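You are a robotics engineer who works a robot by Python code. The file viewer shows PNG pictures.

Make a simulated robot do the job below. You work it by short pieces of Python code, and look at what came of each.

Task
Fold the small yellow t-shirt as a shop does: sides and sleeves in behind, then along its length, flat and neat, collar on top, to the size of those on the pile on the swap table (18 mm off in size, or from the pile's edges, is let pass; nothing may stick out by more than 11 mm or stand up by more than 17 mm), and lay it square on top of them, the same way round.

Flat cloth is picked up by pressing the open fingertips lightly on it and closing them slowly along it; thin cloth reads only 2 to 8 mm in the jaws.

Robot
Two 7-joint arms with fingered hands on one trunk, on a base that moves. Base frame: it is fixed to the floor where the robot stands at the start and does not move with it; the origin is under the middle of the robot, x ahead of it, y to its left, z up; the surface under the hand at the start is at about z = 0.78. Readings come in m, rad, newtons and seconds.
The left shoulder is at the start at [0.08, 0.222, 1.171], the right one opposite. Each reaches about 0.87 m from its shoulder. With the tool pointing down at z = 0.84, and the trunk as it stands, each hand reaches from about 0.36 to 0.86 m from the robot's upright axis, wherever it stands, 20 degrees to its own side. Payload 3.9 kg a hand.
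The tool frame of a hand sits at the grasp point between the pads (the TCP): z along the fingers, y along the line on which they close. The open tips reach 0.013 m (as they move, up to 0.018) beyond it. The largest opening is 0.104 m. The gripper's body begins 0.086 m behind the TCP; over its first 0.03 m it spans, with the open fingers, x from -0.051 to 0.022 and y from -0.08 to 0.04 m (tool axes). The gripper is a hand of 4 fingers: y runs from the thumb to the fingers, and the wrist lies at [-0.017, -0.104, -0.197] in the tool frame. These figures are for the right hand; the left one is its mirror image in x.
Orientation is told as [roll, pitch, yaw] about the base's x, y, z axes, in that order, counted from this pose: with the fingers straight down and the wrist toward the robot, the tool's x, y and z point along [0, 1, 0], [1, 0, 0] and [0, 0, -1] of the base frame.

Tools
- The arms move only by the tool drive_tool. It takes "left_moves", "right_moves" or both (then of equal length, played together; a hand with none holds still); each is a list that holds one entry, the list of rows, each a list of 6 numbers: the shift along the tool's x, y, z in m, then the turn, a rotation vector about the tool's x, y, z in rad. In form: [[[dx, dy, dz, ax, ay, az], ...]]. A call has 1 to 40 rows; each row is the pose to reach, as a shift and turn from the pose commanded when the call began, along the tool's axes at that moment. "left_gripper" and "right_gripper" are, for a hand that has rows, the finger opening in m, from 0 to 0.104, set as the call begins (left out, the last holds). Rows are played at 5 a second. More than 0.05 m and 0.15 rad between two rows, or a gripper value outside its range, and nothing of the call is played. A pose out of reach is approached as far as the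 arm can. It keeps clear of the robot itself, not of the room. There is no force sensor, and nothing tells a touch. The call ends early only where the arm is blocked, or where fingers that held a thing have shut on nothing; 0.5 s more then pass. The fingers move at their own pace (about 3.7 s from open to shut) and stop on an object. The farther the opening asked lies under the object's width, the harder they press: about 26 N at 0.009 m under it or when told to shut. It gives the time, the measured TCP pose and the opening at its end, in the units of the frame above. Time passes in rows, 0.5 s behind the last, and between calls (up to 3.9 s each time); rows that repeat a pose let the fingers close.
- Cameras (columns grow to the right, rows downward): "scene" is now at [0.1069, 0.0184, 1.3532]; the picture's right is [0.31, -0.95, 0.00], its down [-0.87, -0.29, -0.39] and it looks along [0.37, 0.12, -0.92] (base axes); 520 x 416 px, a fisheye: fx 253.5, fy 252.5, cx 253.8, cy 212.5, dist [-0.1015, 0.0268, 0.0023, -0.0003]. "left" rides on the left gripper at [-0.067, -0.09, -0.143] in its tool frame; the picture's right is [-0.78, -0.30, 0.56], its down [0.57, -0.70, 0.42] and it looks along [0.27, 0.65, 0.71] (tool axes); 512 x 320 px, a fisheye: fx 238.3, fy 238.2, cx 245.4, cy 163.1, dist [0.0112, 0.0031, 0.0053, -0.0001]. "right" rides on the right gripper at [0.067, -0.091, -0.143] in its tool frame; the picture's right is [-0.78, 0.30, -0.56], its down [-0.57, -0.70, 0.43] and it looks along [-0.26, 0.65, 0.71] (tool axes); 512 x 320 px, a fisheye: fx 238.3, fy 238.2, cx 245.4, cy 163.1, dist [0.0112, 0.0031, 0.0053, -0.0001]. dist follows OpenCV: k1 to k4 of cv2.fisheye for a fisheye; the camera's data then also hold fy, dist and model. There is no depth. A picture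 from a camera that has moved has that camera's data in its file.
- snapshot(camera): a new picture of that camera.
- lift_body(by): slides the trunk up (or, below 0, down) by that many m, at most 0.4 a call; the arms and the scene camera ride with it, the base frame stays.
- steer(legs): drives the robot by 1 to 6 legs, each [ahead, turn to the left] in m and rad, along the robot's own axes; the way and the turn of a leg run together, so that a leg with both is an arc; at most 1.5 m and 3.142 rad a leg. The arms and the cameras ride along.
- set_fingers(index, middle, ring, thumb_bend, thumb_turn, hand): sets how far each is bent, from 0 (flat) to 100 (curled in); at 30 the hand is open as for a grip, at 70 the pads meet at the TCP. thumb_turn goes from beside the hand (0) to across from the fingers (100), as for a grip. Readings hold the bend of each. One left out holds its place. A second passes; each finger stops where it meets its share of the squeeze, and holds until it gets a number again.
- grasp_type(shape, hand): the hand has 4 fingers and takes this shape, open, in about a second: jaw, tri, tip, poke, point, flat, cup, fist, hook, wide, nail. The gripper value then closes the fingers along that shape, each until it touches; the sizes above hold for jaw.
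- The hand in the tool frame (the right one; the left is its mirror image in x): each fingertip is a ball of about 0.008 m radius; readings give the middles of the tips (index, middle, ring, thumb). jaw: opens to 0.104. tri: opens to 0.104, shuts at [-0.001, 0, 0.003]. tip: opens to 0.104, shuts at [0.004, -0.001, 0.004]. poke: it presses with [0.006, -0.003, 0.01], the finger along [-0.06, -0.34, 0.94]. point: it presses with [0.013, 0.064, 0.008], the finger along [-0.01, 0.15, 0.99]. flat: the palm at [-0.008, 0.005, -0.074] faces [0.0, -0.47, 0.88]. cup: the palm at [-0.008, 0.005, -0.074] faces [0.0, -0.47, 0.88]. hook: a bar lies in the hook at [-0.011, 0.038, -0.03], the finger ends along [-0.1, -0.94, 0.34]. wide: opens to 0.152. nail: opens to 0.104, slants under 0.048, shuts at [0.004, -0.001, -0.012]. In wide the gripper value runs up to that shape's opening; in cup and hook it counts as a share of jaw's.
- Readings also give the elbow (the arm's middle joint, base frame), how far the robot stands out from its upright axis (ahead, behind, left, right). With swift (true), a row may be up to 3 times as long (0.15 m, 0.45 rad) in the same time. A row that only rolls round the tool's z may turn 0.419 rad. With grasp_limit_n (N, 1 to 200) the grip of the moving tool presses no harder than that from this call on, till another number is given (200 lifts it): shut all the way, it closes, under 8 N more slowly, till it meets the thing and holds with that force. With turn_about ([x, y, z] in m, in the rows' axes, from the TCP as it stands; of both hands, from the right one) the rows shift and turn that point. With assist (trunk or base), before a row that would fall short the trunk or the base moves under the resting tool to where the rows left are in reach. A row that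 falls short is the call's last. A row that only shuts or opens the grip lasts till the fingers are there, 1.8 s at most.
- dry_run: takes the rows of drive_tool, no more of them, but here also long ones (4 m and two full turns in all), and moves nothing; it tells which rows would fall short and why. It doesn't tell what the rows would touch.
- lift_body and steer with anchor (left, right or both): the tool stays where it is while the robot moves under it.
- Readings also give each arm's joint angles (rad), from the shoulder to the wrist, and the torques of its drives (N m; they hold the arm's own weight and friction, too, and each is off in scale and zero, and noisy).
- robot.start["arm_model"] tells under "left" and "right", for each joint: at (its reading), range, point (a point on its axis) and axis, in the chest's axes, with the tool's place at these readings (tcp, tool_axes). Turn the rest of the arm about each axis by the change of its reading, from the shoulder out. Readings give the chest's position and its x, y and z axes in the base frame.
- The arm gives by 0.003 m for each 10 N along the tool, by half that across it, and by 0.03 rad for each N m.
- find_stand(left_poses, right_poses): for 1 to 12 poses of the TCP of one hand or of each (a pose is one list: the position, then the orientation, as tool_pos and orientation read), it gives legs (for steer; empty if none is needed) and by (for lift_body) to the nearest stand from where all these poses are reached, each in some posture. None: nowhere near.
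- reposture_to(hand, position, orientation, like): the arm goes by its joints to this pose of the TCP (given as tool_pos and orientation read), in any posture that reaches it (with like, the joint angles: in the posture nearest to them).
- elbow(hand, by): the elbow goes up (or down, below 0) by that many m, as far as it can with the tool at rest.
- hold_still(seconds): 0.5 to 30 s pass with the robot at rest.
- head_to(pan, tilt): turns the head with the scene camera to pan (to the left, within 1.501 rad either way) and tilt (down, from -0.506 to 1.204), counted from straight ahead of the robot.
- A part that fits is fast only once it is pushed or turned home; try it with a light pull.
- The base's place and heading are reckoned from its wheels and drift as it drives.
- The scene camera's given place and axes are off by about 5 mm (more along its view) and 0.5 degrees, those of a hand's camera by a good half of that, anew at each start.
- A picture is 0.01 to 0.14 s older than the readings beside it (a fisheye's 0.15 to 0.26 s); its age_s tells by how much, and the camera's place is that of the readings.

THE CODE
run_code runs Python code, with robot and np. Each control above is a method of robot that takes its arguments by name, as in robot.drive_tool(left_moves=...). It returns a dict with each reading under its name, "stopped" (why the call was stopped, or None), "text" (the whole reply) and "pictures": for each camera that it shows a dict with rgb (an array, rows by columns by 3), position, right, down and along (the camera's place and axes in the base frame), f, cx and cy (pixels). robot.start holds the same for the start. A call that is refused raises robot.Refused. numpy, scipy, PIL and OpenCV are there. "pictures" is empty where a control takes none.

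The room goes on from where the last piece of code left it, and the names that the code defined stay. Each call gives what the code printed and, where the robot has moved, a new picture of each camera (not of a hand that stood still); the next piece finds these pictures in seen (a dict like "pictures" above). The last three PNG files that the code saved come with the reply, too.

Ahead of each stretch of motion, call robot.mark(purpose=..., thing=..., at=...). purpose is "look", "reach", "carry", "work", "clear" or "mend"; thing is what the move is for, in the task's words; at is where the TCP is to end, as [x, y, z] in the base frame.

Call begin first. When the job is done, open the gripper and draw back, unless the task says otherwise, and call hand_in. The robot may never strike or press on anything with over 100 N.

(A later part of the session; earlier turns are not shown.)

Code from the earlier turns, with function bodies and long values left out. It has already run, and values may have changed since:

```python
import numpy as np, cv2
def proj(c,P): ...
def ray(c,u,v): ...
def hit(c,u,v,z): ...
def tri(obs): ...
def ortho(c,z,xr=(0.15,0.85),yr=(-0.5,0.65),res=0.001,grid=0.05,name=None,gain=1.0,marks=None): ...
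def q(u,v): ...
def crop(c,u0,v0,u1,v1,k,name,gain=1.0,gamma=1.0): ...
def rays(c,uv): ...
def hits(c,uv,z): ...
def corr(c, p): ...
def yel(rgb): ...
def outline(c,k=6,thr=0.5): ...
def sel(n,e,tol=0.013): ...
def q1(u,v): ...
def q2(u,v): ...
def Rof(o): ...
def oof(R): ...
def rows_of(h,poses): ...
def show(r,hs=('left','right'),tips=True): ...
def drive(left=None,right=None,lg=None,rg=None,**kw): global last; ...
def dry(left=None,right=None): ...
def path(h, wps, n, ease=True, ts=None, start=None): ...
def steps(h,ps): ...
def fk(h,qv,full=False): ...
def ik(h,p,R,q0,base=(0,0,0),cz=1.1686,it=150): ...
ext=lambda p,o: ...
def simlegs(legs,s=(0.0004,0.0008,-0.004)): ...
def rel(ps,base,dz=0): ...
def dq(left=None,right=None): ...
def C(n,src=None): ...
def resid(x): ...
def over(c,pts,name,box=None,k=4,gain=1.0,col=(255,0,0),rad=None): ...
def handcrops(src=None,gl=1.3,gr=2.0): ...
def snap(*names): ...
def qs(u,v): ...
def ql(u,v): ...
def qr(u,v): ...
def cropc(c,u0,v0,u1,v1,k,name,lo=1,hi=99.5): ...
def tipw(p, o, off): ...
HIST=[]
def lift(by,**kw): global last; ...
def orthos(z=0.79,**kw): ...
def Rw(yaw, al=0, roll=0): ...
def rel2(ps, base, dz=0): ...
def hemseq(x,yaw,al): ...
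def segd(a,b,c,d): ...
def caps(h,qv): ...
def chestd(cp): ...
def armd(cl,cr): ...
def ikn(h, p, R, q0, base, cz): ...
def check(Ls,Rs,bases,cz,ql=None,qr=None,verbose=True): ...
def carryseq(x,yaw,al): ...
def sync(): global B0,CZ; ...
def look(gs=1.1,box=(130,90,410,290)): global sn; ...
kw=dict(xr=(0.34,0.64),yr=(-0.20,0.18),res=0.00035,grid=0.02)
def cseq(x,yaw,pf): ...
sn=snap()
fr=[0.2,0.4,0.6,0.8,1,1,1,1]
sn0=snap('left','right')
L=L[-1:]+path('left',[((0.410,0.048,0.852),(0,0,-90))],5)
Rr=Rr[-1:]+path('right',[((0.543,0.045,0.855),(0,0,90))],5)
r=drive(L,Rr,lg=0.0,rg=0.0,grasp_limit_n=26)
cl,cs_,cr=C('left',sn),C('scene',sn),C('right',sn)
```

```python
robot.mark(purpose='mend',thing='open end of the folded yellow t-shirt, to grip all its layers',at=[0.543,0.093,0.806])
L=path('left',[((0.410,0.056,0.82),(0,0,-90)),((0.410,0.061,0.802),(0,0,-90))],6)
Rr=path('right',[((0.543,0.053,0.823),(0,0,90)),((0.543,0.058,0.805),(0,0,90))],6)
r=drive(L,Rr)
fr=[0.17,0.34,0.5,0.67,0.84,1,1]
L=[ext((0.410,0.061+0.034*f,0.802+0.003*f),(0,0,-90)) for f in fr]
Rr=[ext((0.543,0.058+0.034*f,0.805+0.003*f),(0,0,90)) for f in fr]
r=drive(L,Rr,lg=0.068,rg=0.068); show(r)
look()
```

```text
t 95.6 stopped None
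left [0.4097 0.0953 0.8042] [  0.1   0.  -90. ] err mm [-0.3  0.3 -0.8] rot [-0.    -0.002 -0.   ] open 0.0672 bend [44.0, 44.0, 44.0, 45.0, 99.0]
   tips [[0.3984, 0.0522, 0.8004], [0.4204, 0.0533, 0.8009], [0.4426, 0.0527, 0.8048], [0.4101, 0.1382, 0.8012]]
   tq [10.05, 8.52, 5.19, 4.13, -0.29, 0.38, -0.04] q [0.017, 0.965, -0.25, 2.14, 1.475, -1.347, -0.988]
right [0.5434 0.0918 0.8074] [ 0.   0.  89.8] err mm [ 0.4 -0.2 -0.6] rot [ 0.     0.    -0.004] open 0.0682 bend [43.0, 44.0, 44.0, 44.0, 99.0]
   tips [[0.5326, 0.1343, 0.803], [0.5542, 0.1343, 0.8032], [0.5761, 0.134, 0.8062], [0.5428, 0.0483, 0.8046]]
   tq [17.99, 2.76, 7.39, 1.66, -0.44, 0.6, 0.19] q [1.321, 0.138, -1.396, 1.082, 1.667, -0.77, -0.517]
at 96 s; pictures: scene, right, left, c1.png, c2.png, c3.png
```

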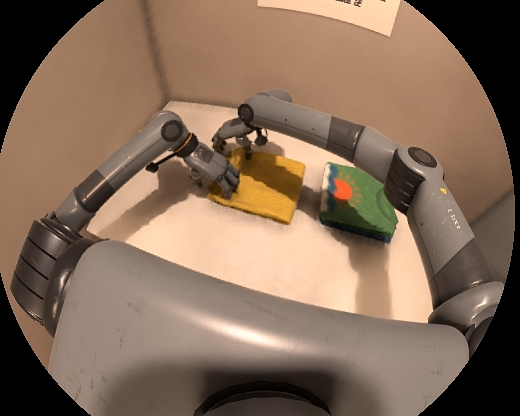

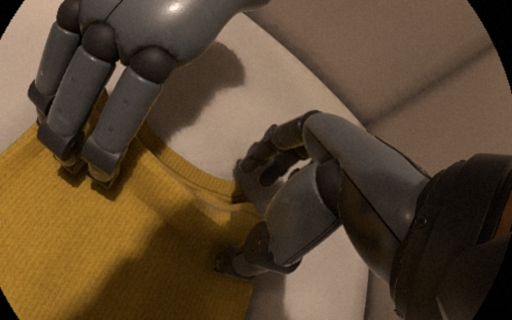

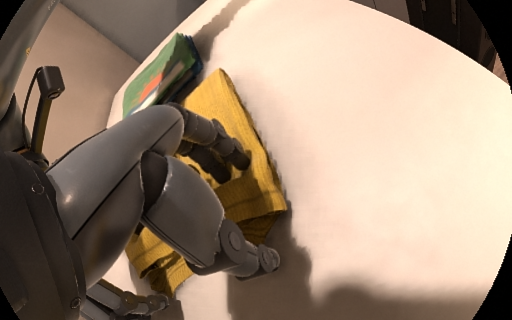

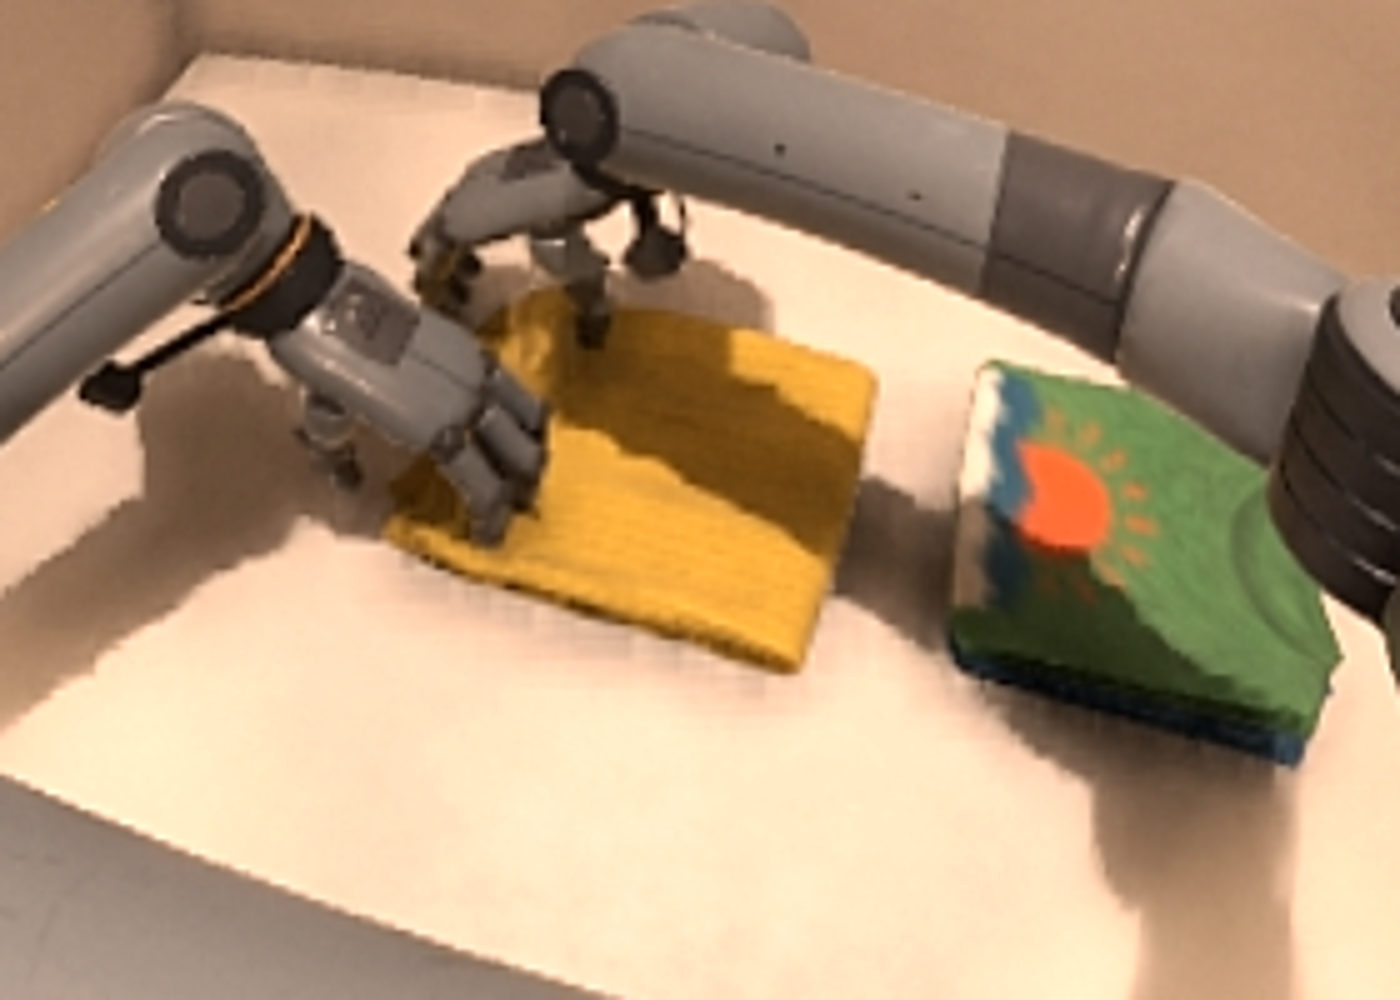

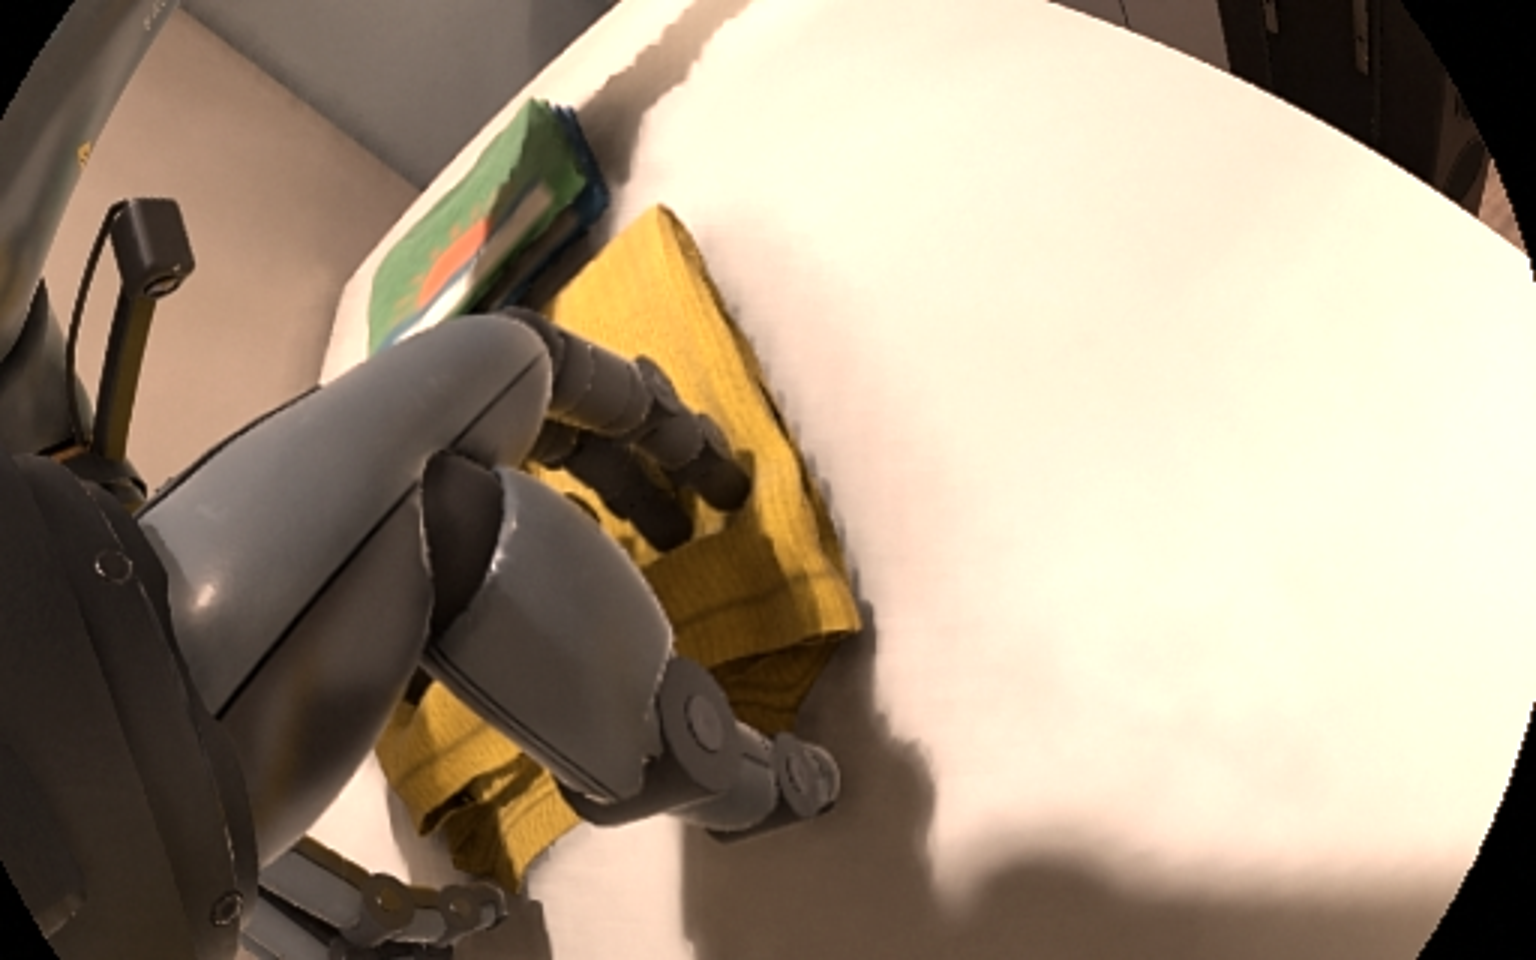

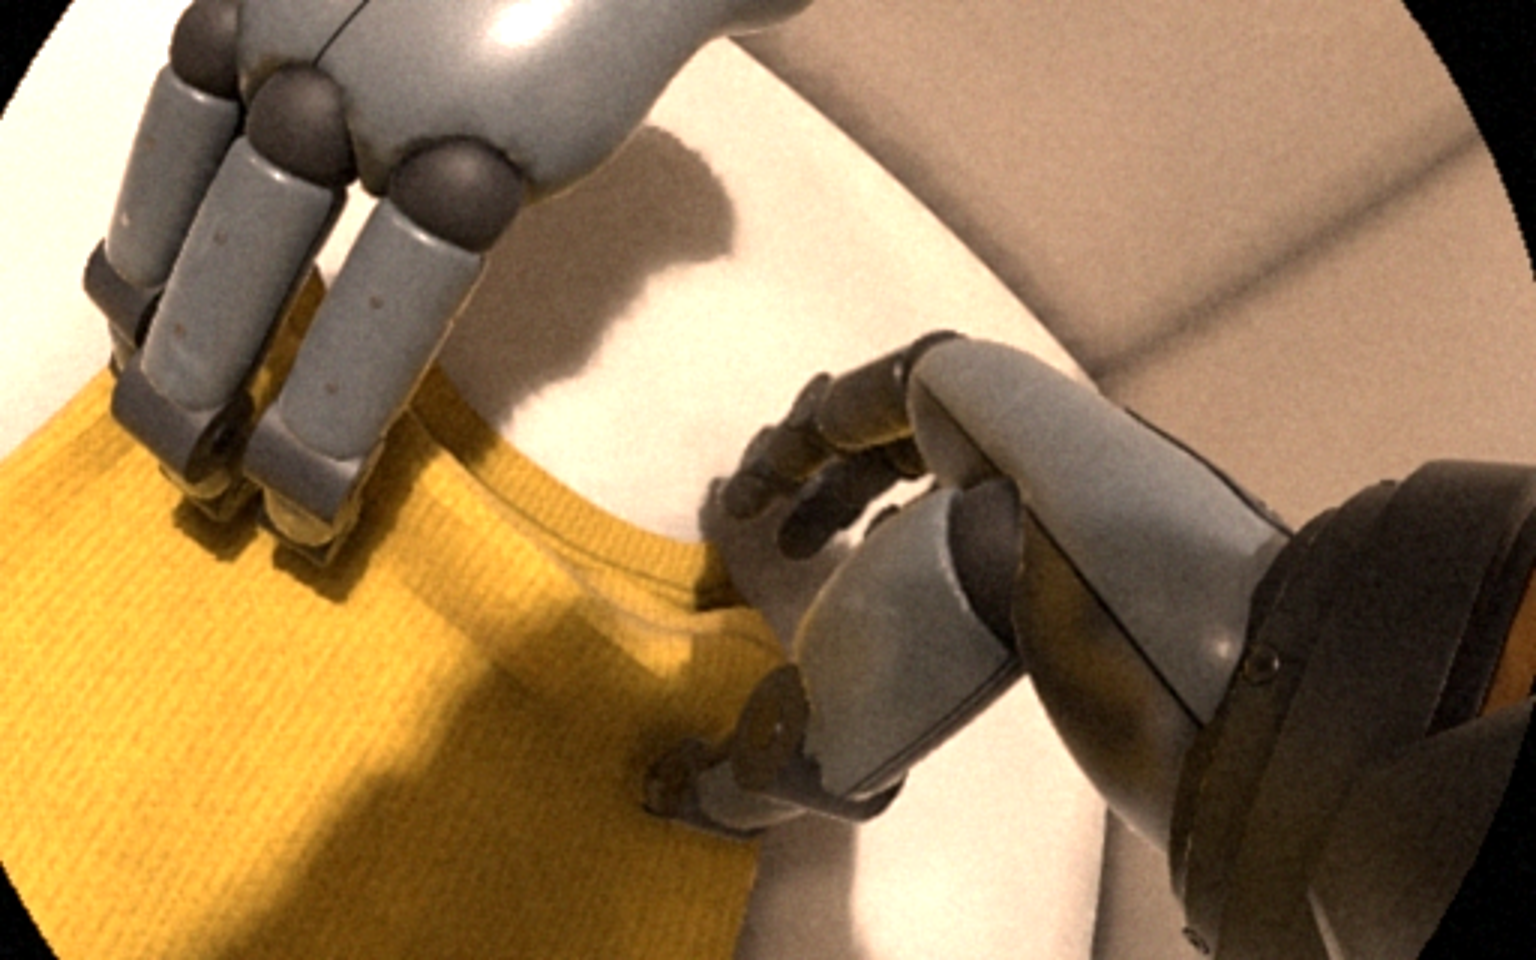

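```python
cl,cs_,cr=C('left',sn),C('scene',sn),C('right',sn)
kw2=dict(xr=(0.36,0.60),yr=(-0.0,0.16),res=0.0002,grid=0.01)
ortho(cr,0.784,name='o_r.png',gain=2.2,**kw2);ortho(cl,0.782,name='o_l.png',gain=1.6,**kw2);
ortho(cs_,0.795,name='o_s.png',gain=1.25,**kw);
```

```text
at 96 s; pictures: o_r.png, o_l.png, o_s.png
```

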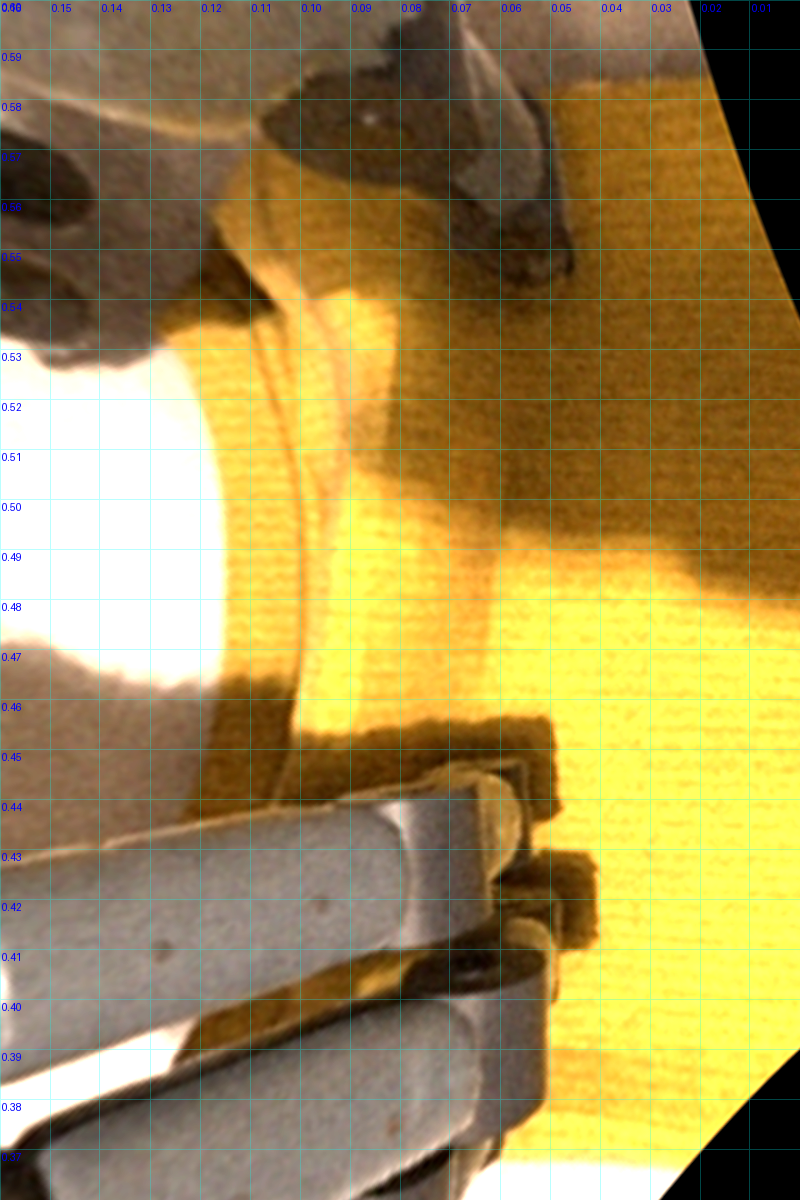

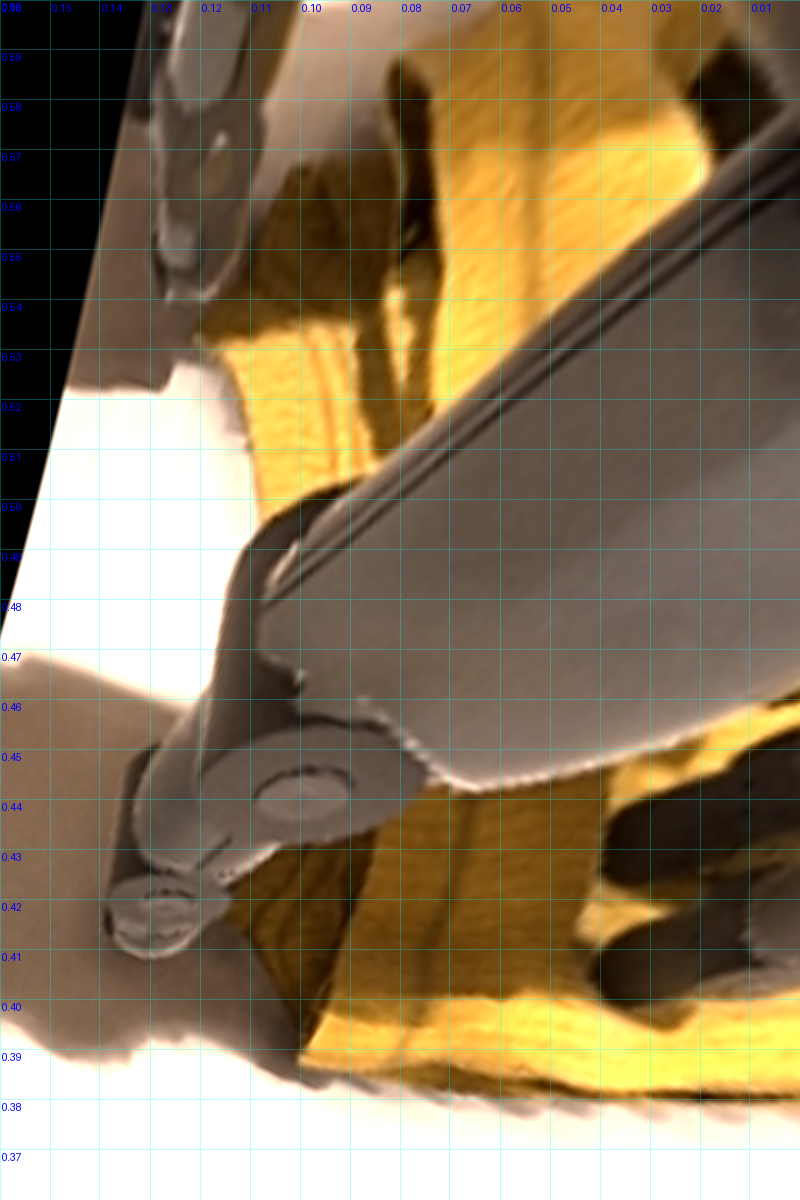

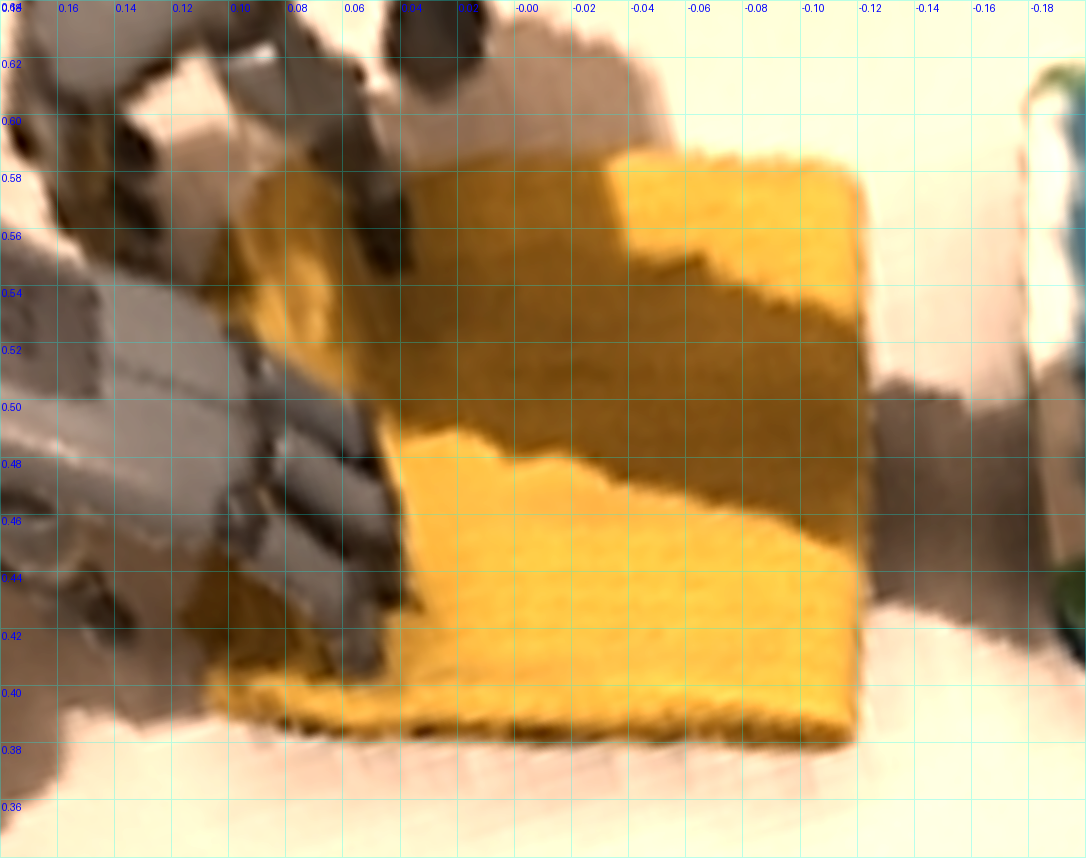

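```python
def innerL(op,pitch,y,z,x=0.410): p,o=tipw((x,y,z),(0,pitch,-90),(0,op/2+0.008,0.004)); return ext(p,o)
def innerR(op,pitch,y,z,x=0.543): p,o=tipw((x,y,z),(0,pitch,90),(0,-(op/2+0.009),0.003)); return ext(p,o)
L=[innerL(op,pi,0.0527,z) for op,pi,z in ((0.057,-1,0.801),(0.047,-2,0.800),(0.045,-3.5,0.798),(0.045,-5,0.7945),(0.045,-5.4,0.7915))]
Rr=[innerR(op,pi,0.048,z) for op,pi,z in ((0.059,0.7,0.8045),(0.054,1.4,0.8035),(0.054,2.4,0.8015),(0.054,3.3,0.7985),(0.054,3.6,0.7955))]
r=drive(L,Rr,lg=0.045,rg=0.054); show(r)
sn=snap(); HIST.append(sn); handcrops(sn,1.3,1.9)
```

```text
t 97.2 stopped None
left [0.4094 0.0833 0.7941] [  0.1  -5.5 -90.1] err mm [-0.6 -0.1  1.5] rot [-0.002 -0.002 -0.002] open 0.0438 bend [53.0, 52.0, 53.0, 54.0, 100.0]
   tips [[0.401, 0.0534, 0.7931], [0.4206, 0.0516, 0.7934], [0.4415, 0.0534, 0.7966], [0.4096, 0.1132, 0.7886]]
   tq [6.72, 7.93, 4.24, 3.87, -0.15, 0.08, -0.08] q [-0.002, 0.922, -0.241, 2.091, 1.532, -1.318, -1.063]
right [0.5429 0.0848 0.7979] [-0.2  3.4 89.8] err mm [-0.1  0.7  1.7] rot [ 0.004 -0.004 -0.004] open 0.0532 bend [50.0, 49.0, 50.0, 50.0, 100.0]
   tips [[0.5329, 0.1185, 0.7922], [0.5541, 0.1197, 0.7921], [0.5747, 0.119, 0.7955], [0.5436, 0.0487, 0.7974]]
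   tq [15.86, 3.04, 5.25, 1.11, -0.45, 0.21, 0.12] q [1.33, 0.11, -1.419, 1.044, 1.653, -0.803, -0.504]
at 97 s; pictures: scene, right, left, hands.png
```

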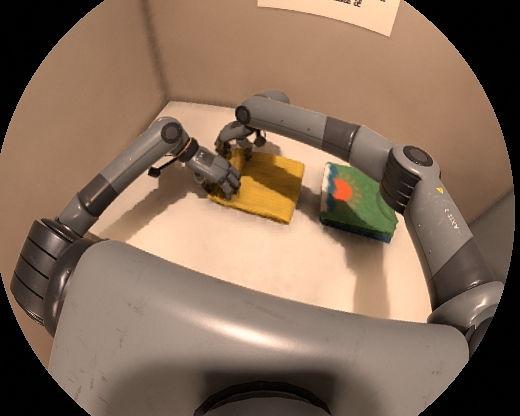

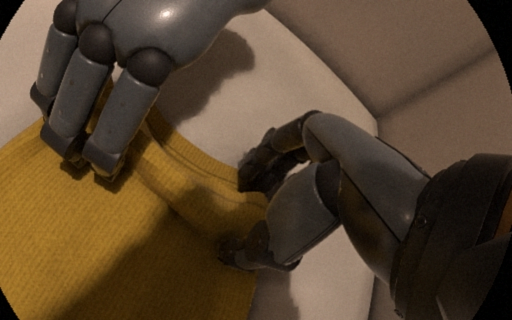

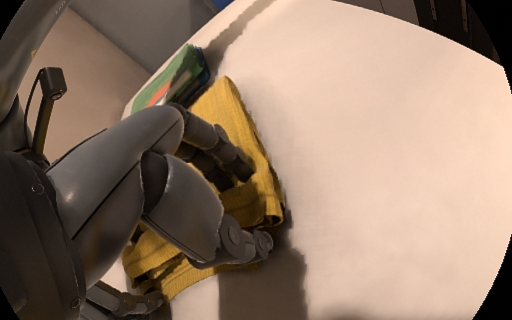

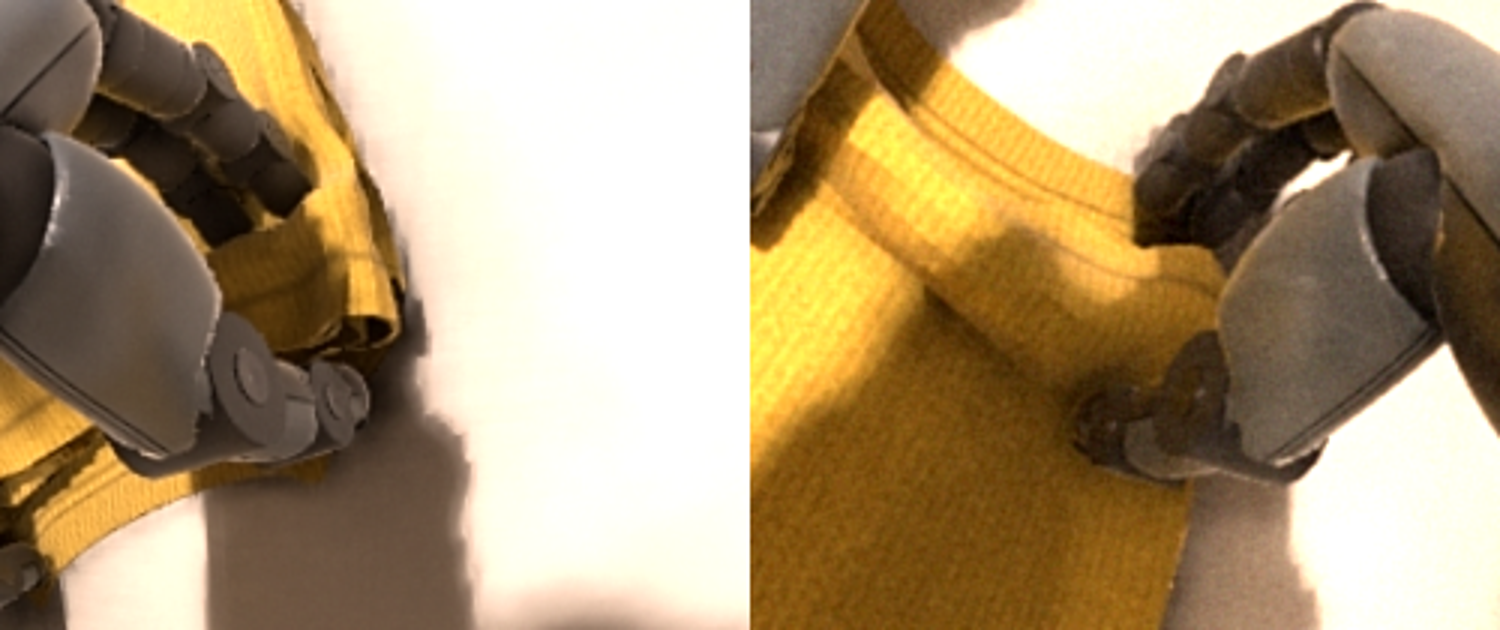

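```python
robot.mark(purpose='mend',thing='pinch all layers of the folded yellow t-shirt',at=[0.543,0.06,0.797])
fs=[0.85,0.68,0.51,0.34,0.2,0.12,0.12,0.12]
L=[innerL(0.045*f,-min(11,np.rad2deg(np.arcsin(0.006/(0.045*f+0.017)))),0.0527,0.7912) for f in fs]
Rr=[innerR(0.054*f,min(9,np.rad2deg(np.arcsin(0.0048/(0.054*f+0.017)))),0.048,0.7952) for f in fs]
r=drive(L,Rr,lg=0.0,rg=0.0,grasp_limit_n=7.8); show(r)
r=drive(L[-1:]*2,Rr[-1:]*2,lg=0.0,rg=0.0,grasp_limit_n=26); show(r)
sn0=snap('left','right'); HIST.append(sn0)
cropc(sn0['left'],110,160,320,320,6,'c1.png'); cropc(sn0['right'],110,120,320,280,6,'c2.png')
```

```text
t 99.3 stopped None
left [0.4094 0.0625 0.7961] [  0.2 -11.3 -90.1] err mm [-0.6 -1.5  3. ] rot [-0.005 -0.004 -0.001] open 0.0028 bend [69.0, 70.0, 71.0, 67.0, 100.0]
   tips [[0.4021, 0.0555, 0.7929], [0.4203, 0.0549, 0.7927], [0.4393, 0.0575, 0.7955], [0.4103, 0.0823, 0.7884]]
   tq [5.31, 8.83, 3.66, 2.58, -1.39, -0.17, -0.08] q [-0.01, 0.876, -0.227, 2.072, 1.593, -1.299, -1.103]
right [0.5425 0.0608 0.7981] [-0.1  8.7 89.9] err mm [-0.5  0.2  1.9] rot [ 0.005 -0.002 -0.001] open 0.0094 bend [64.0, 66.0, 69.0, 65.0, 100.0]
   tips [[0.534, 0.0751, 0.7918], [0.5538, 0.0717, 0.7909], [0.5729, 0.0693, 0.7966], [0.5428, 0.0419, 0.797]]
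   tq [16.04, 3.42, 5.2, 0.16, -0.62, 0.0, 0.09] q [1.372, 0.143, -1.471, 1.086, 1.655, -0.853, -0.454]
t 100.4 stopped None
left [0.4095 0.0627 0.796 ] [  0.2 -11.3 -90.1] err mm [-0.5 -1.3  2.9] rot [-0.005 -0.004 -0.001] open 0.0 bend [69.0, 71.0, 72.0, 65.0, 100.0]
   tips [[0.4021, 0.058, 0.7929], [0.4209, 0.0572, 0.7931], [0.4388, 0.0616, 0.7958], [0.411, 0.0757, 0.7893]]
   tq [6.39, 9.02, 3.65, 2.5, -1.08, -0.3, -0.07] q [-0.009, 0.876, -0.227, 2.072, 1.593, -1.299, -1.103]
right [0.5422 0.0608 0.7976] [-0.1  8.9 89.9] err mm [-0.8  0.2  1.4] rot [ 0.002 -0.002 -0.001] open 0.0026 bend [70.0, 70.0, 72.0, 63.0, 100.0]
   tips [[0.5347, 0.0643, 0.7927], [0.5538, 0.0652, 0.793], [0.5712, 0.0609, 0.7977], [0.5419, 0.0435, 0.7971]]
   tq [16.39, 4.2, 5.63, 0.18, -0.64, 0.27, 0.07] q [1.372, 0.143, -1.473, 1.086, 1.653, -0.855, -0.452]
at 101 s; pictures: scene, right, left, c1.png, c2.png
```

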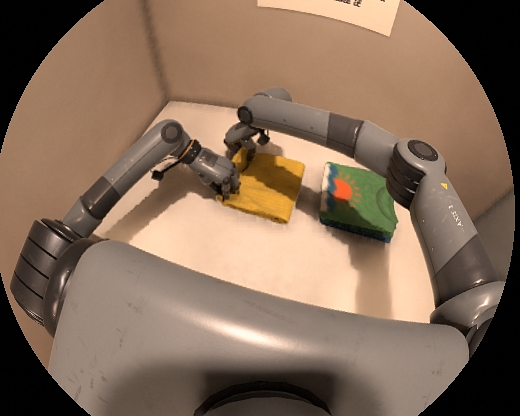

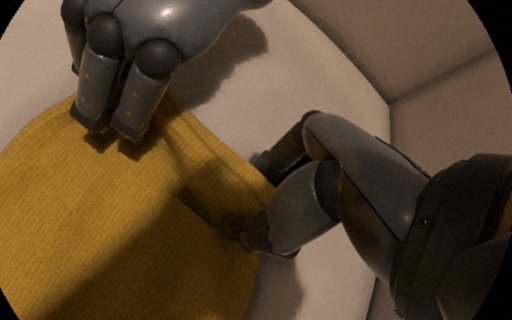

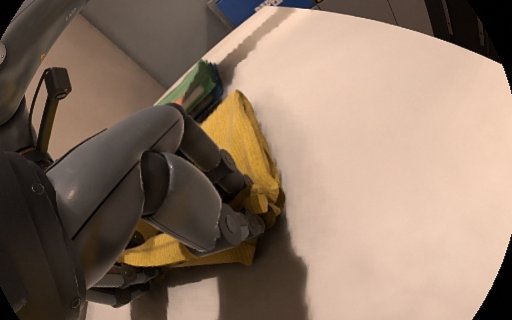

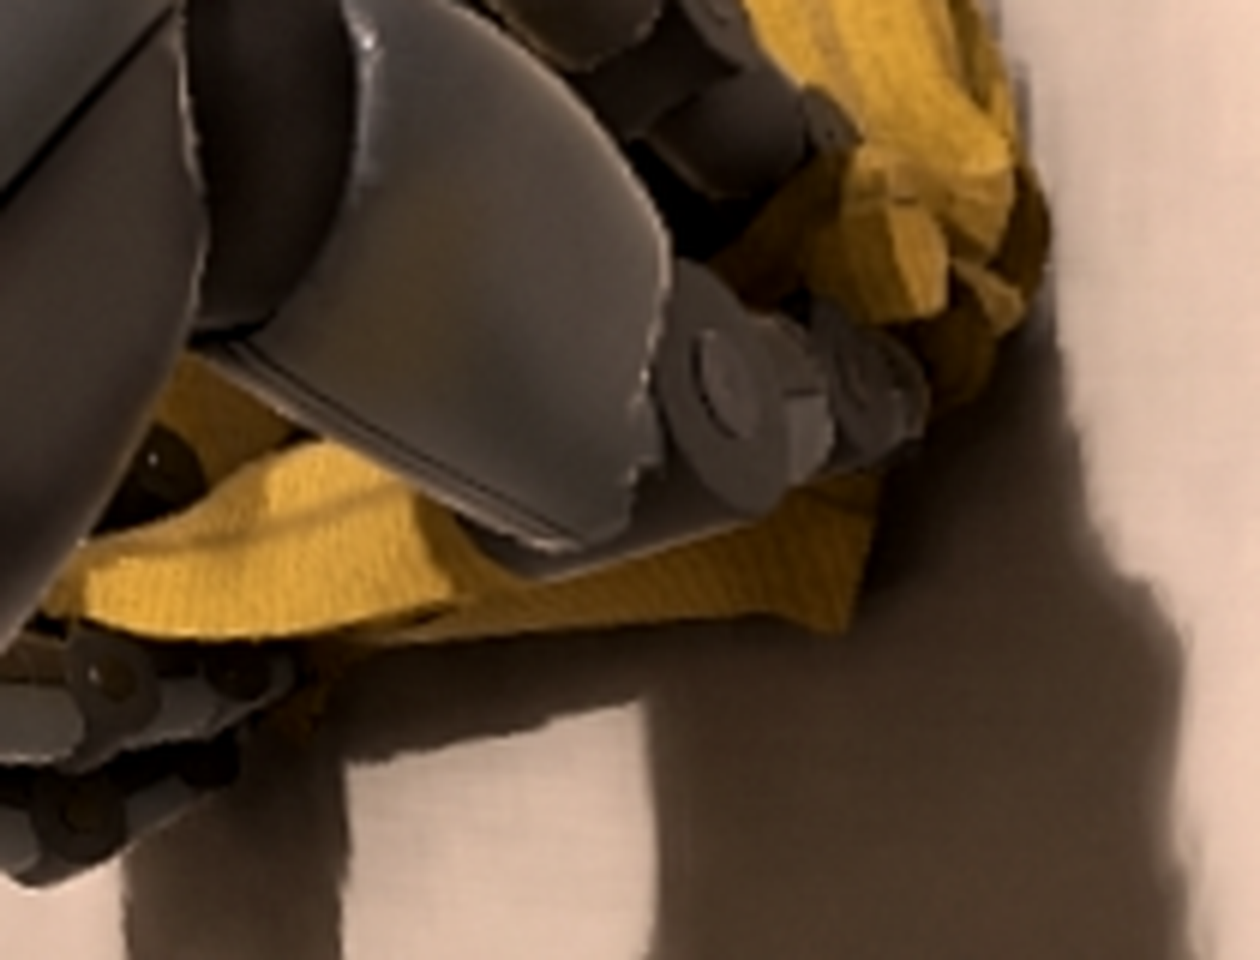

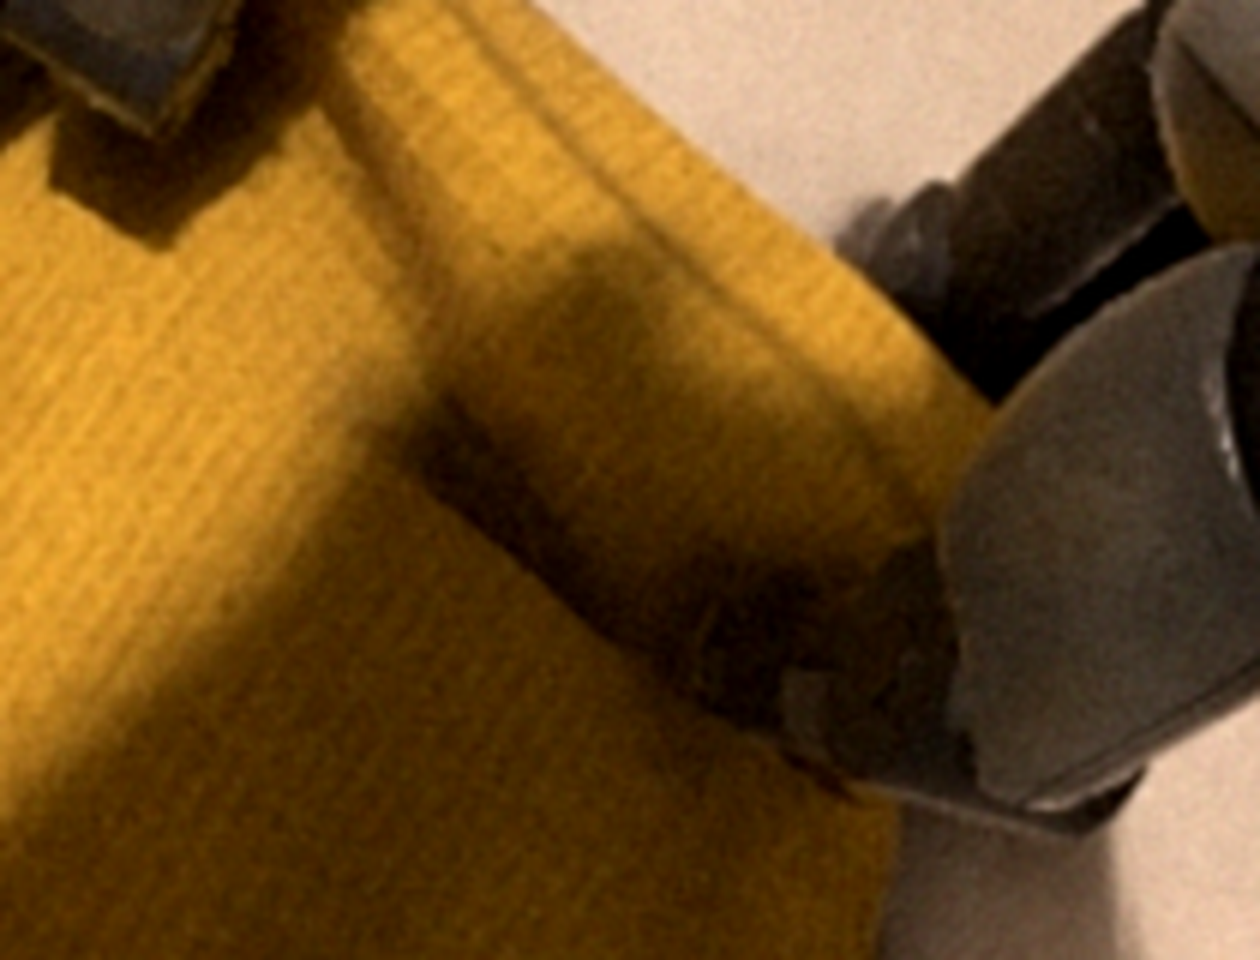

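```python
robot.mark(purpose='carry',thing='folded yellow t-shirt onto the pile',at=[0.575,-0.35,0.86])
L=path('left',[((0.410,0.058,0.82),(0,-8,-90)),((0.410,0.035,0.875),(0,-3,-90))],7)
Rr=path('right',[((0.543,0.055,0.823),(0,7,90)),((0.543,0.032,0.878),(0,3,90))],7)
r=drive(L,Rr); show(r)
look()
```

```text
t 102.6 stopped None
left [0.4097 0.0351 0.8739] [ -0.1  -3.2 -90.1] err mm [-0.3  0.1 -1.1] rot [-0.004  0.002 -0.001] open 0.0 bend [69.0, 71.0, 72.0, 66.0, 100.0]
   tips [[0.4034, 0.0321, 0.8698], [0.4211, 0.0301, 0.8702], [0.4386, 0.0362, 0.8738], [0.4112, 0.049, 0.8691]]
   tq [10.2, 7.22, 5.43, 3.71, -0.19, 0.53, -0.04] q [0.133, 0.946, -0.248, 2.272, 1.522, -1.386, -0.768]
right [0.5429 0.0322 0.8773] [ 0.1  3.2 89.9] err mm [-0.1  0.2 -0.7] rot [-0.004  0.002 -0.002] open 0.0 bend [69.0, 69.0, 72.0, 65.0, 100.0]
   tips [[0.5354, 0.0362, 0.8728], [0.5542, 0.0374, 0.8712], [0.5719, 0.0323, 0.8773], [0.5429, 0.0156, 0.8751]]
   tq [18.45, 4.49, 9.34, 0.04, -0.54, 0.46, 0.07] q [1.415, 0.408, -1.393, 1.407, 1.696, -0.857, -0.389]
at 104 s; pictures: scene, right, left, c1.png, c2.png, c3.png
```

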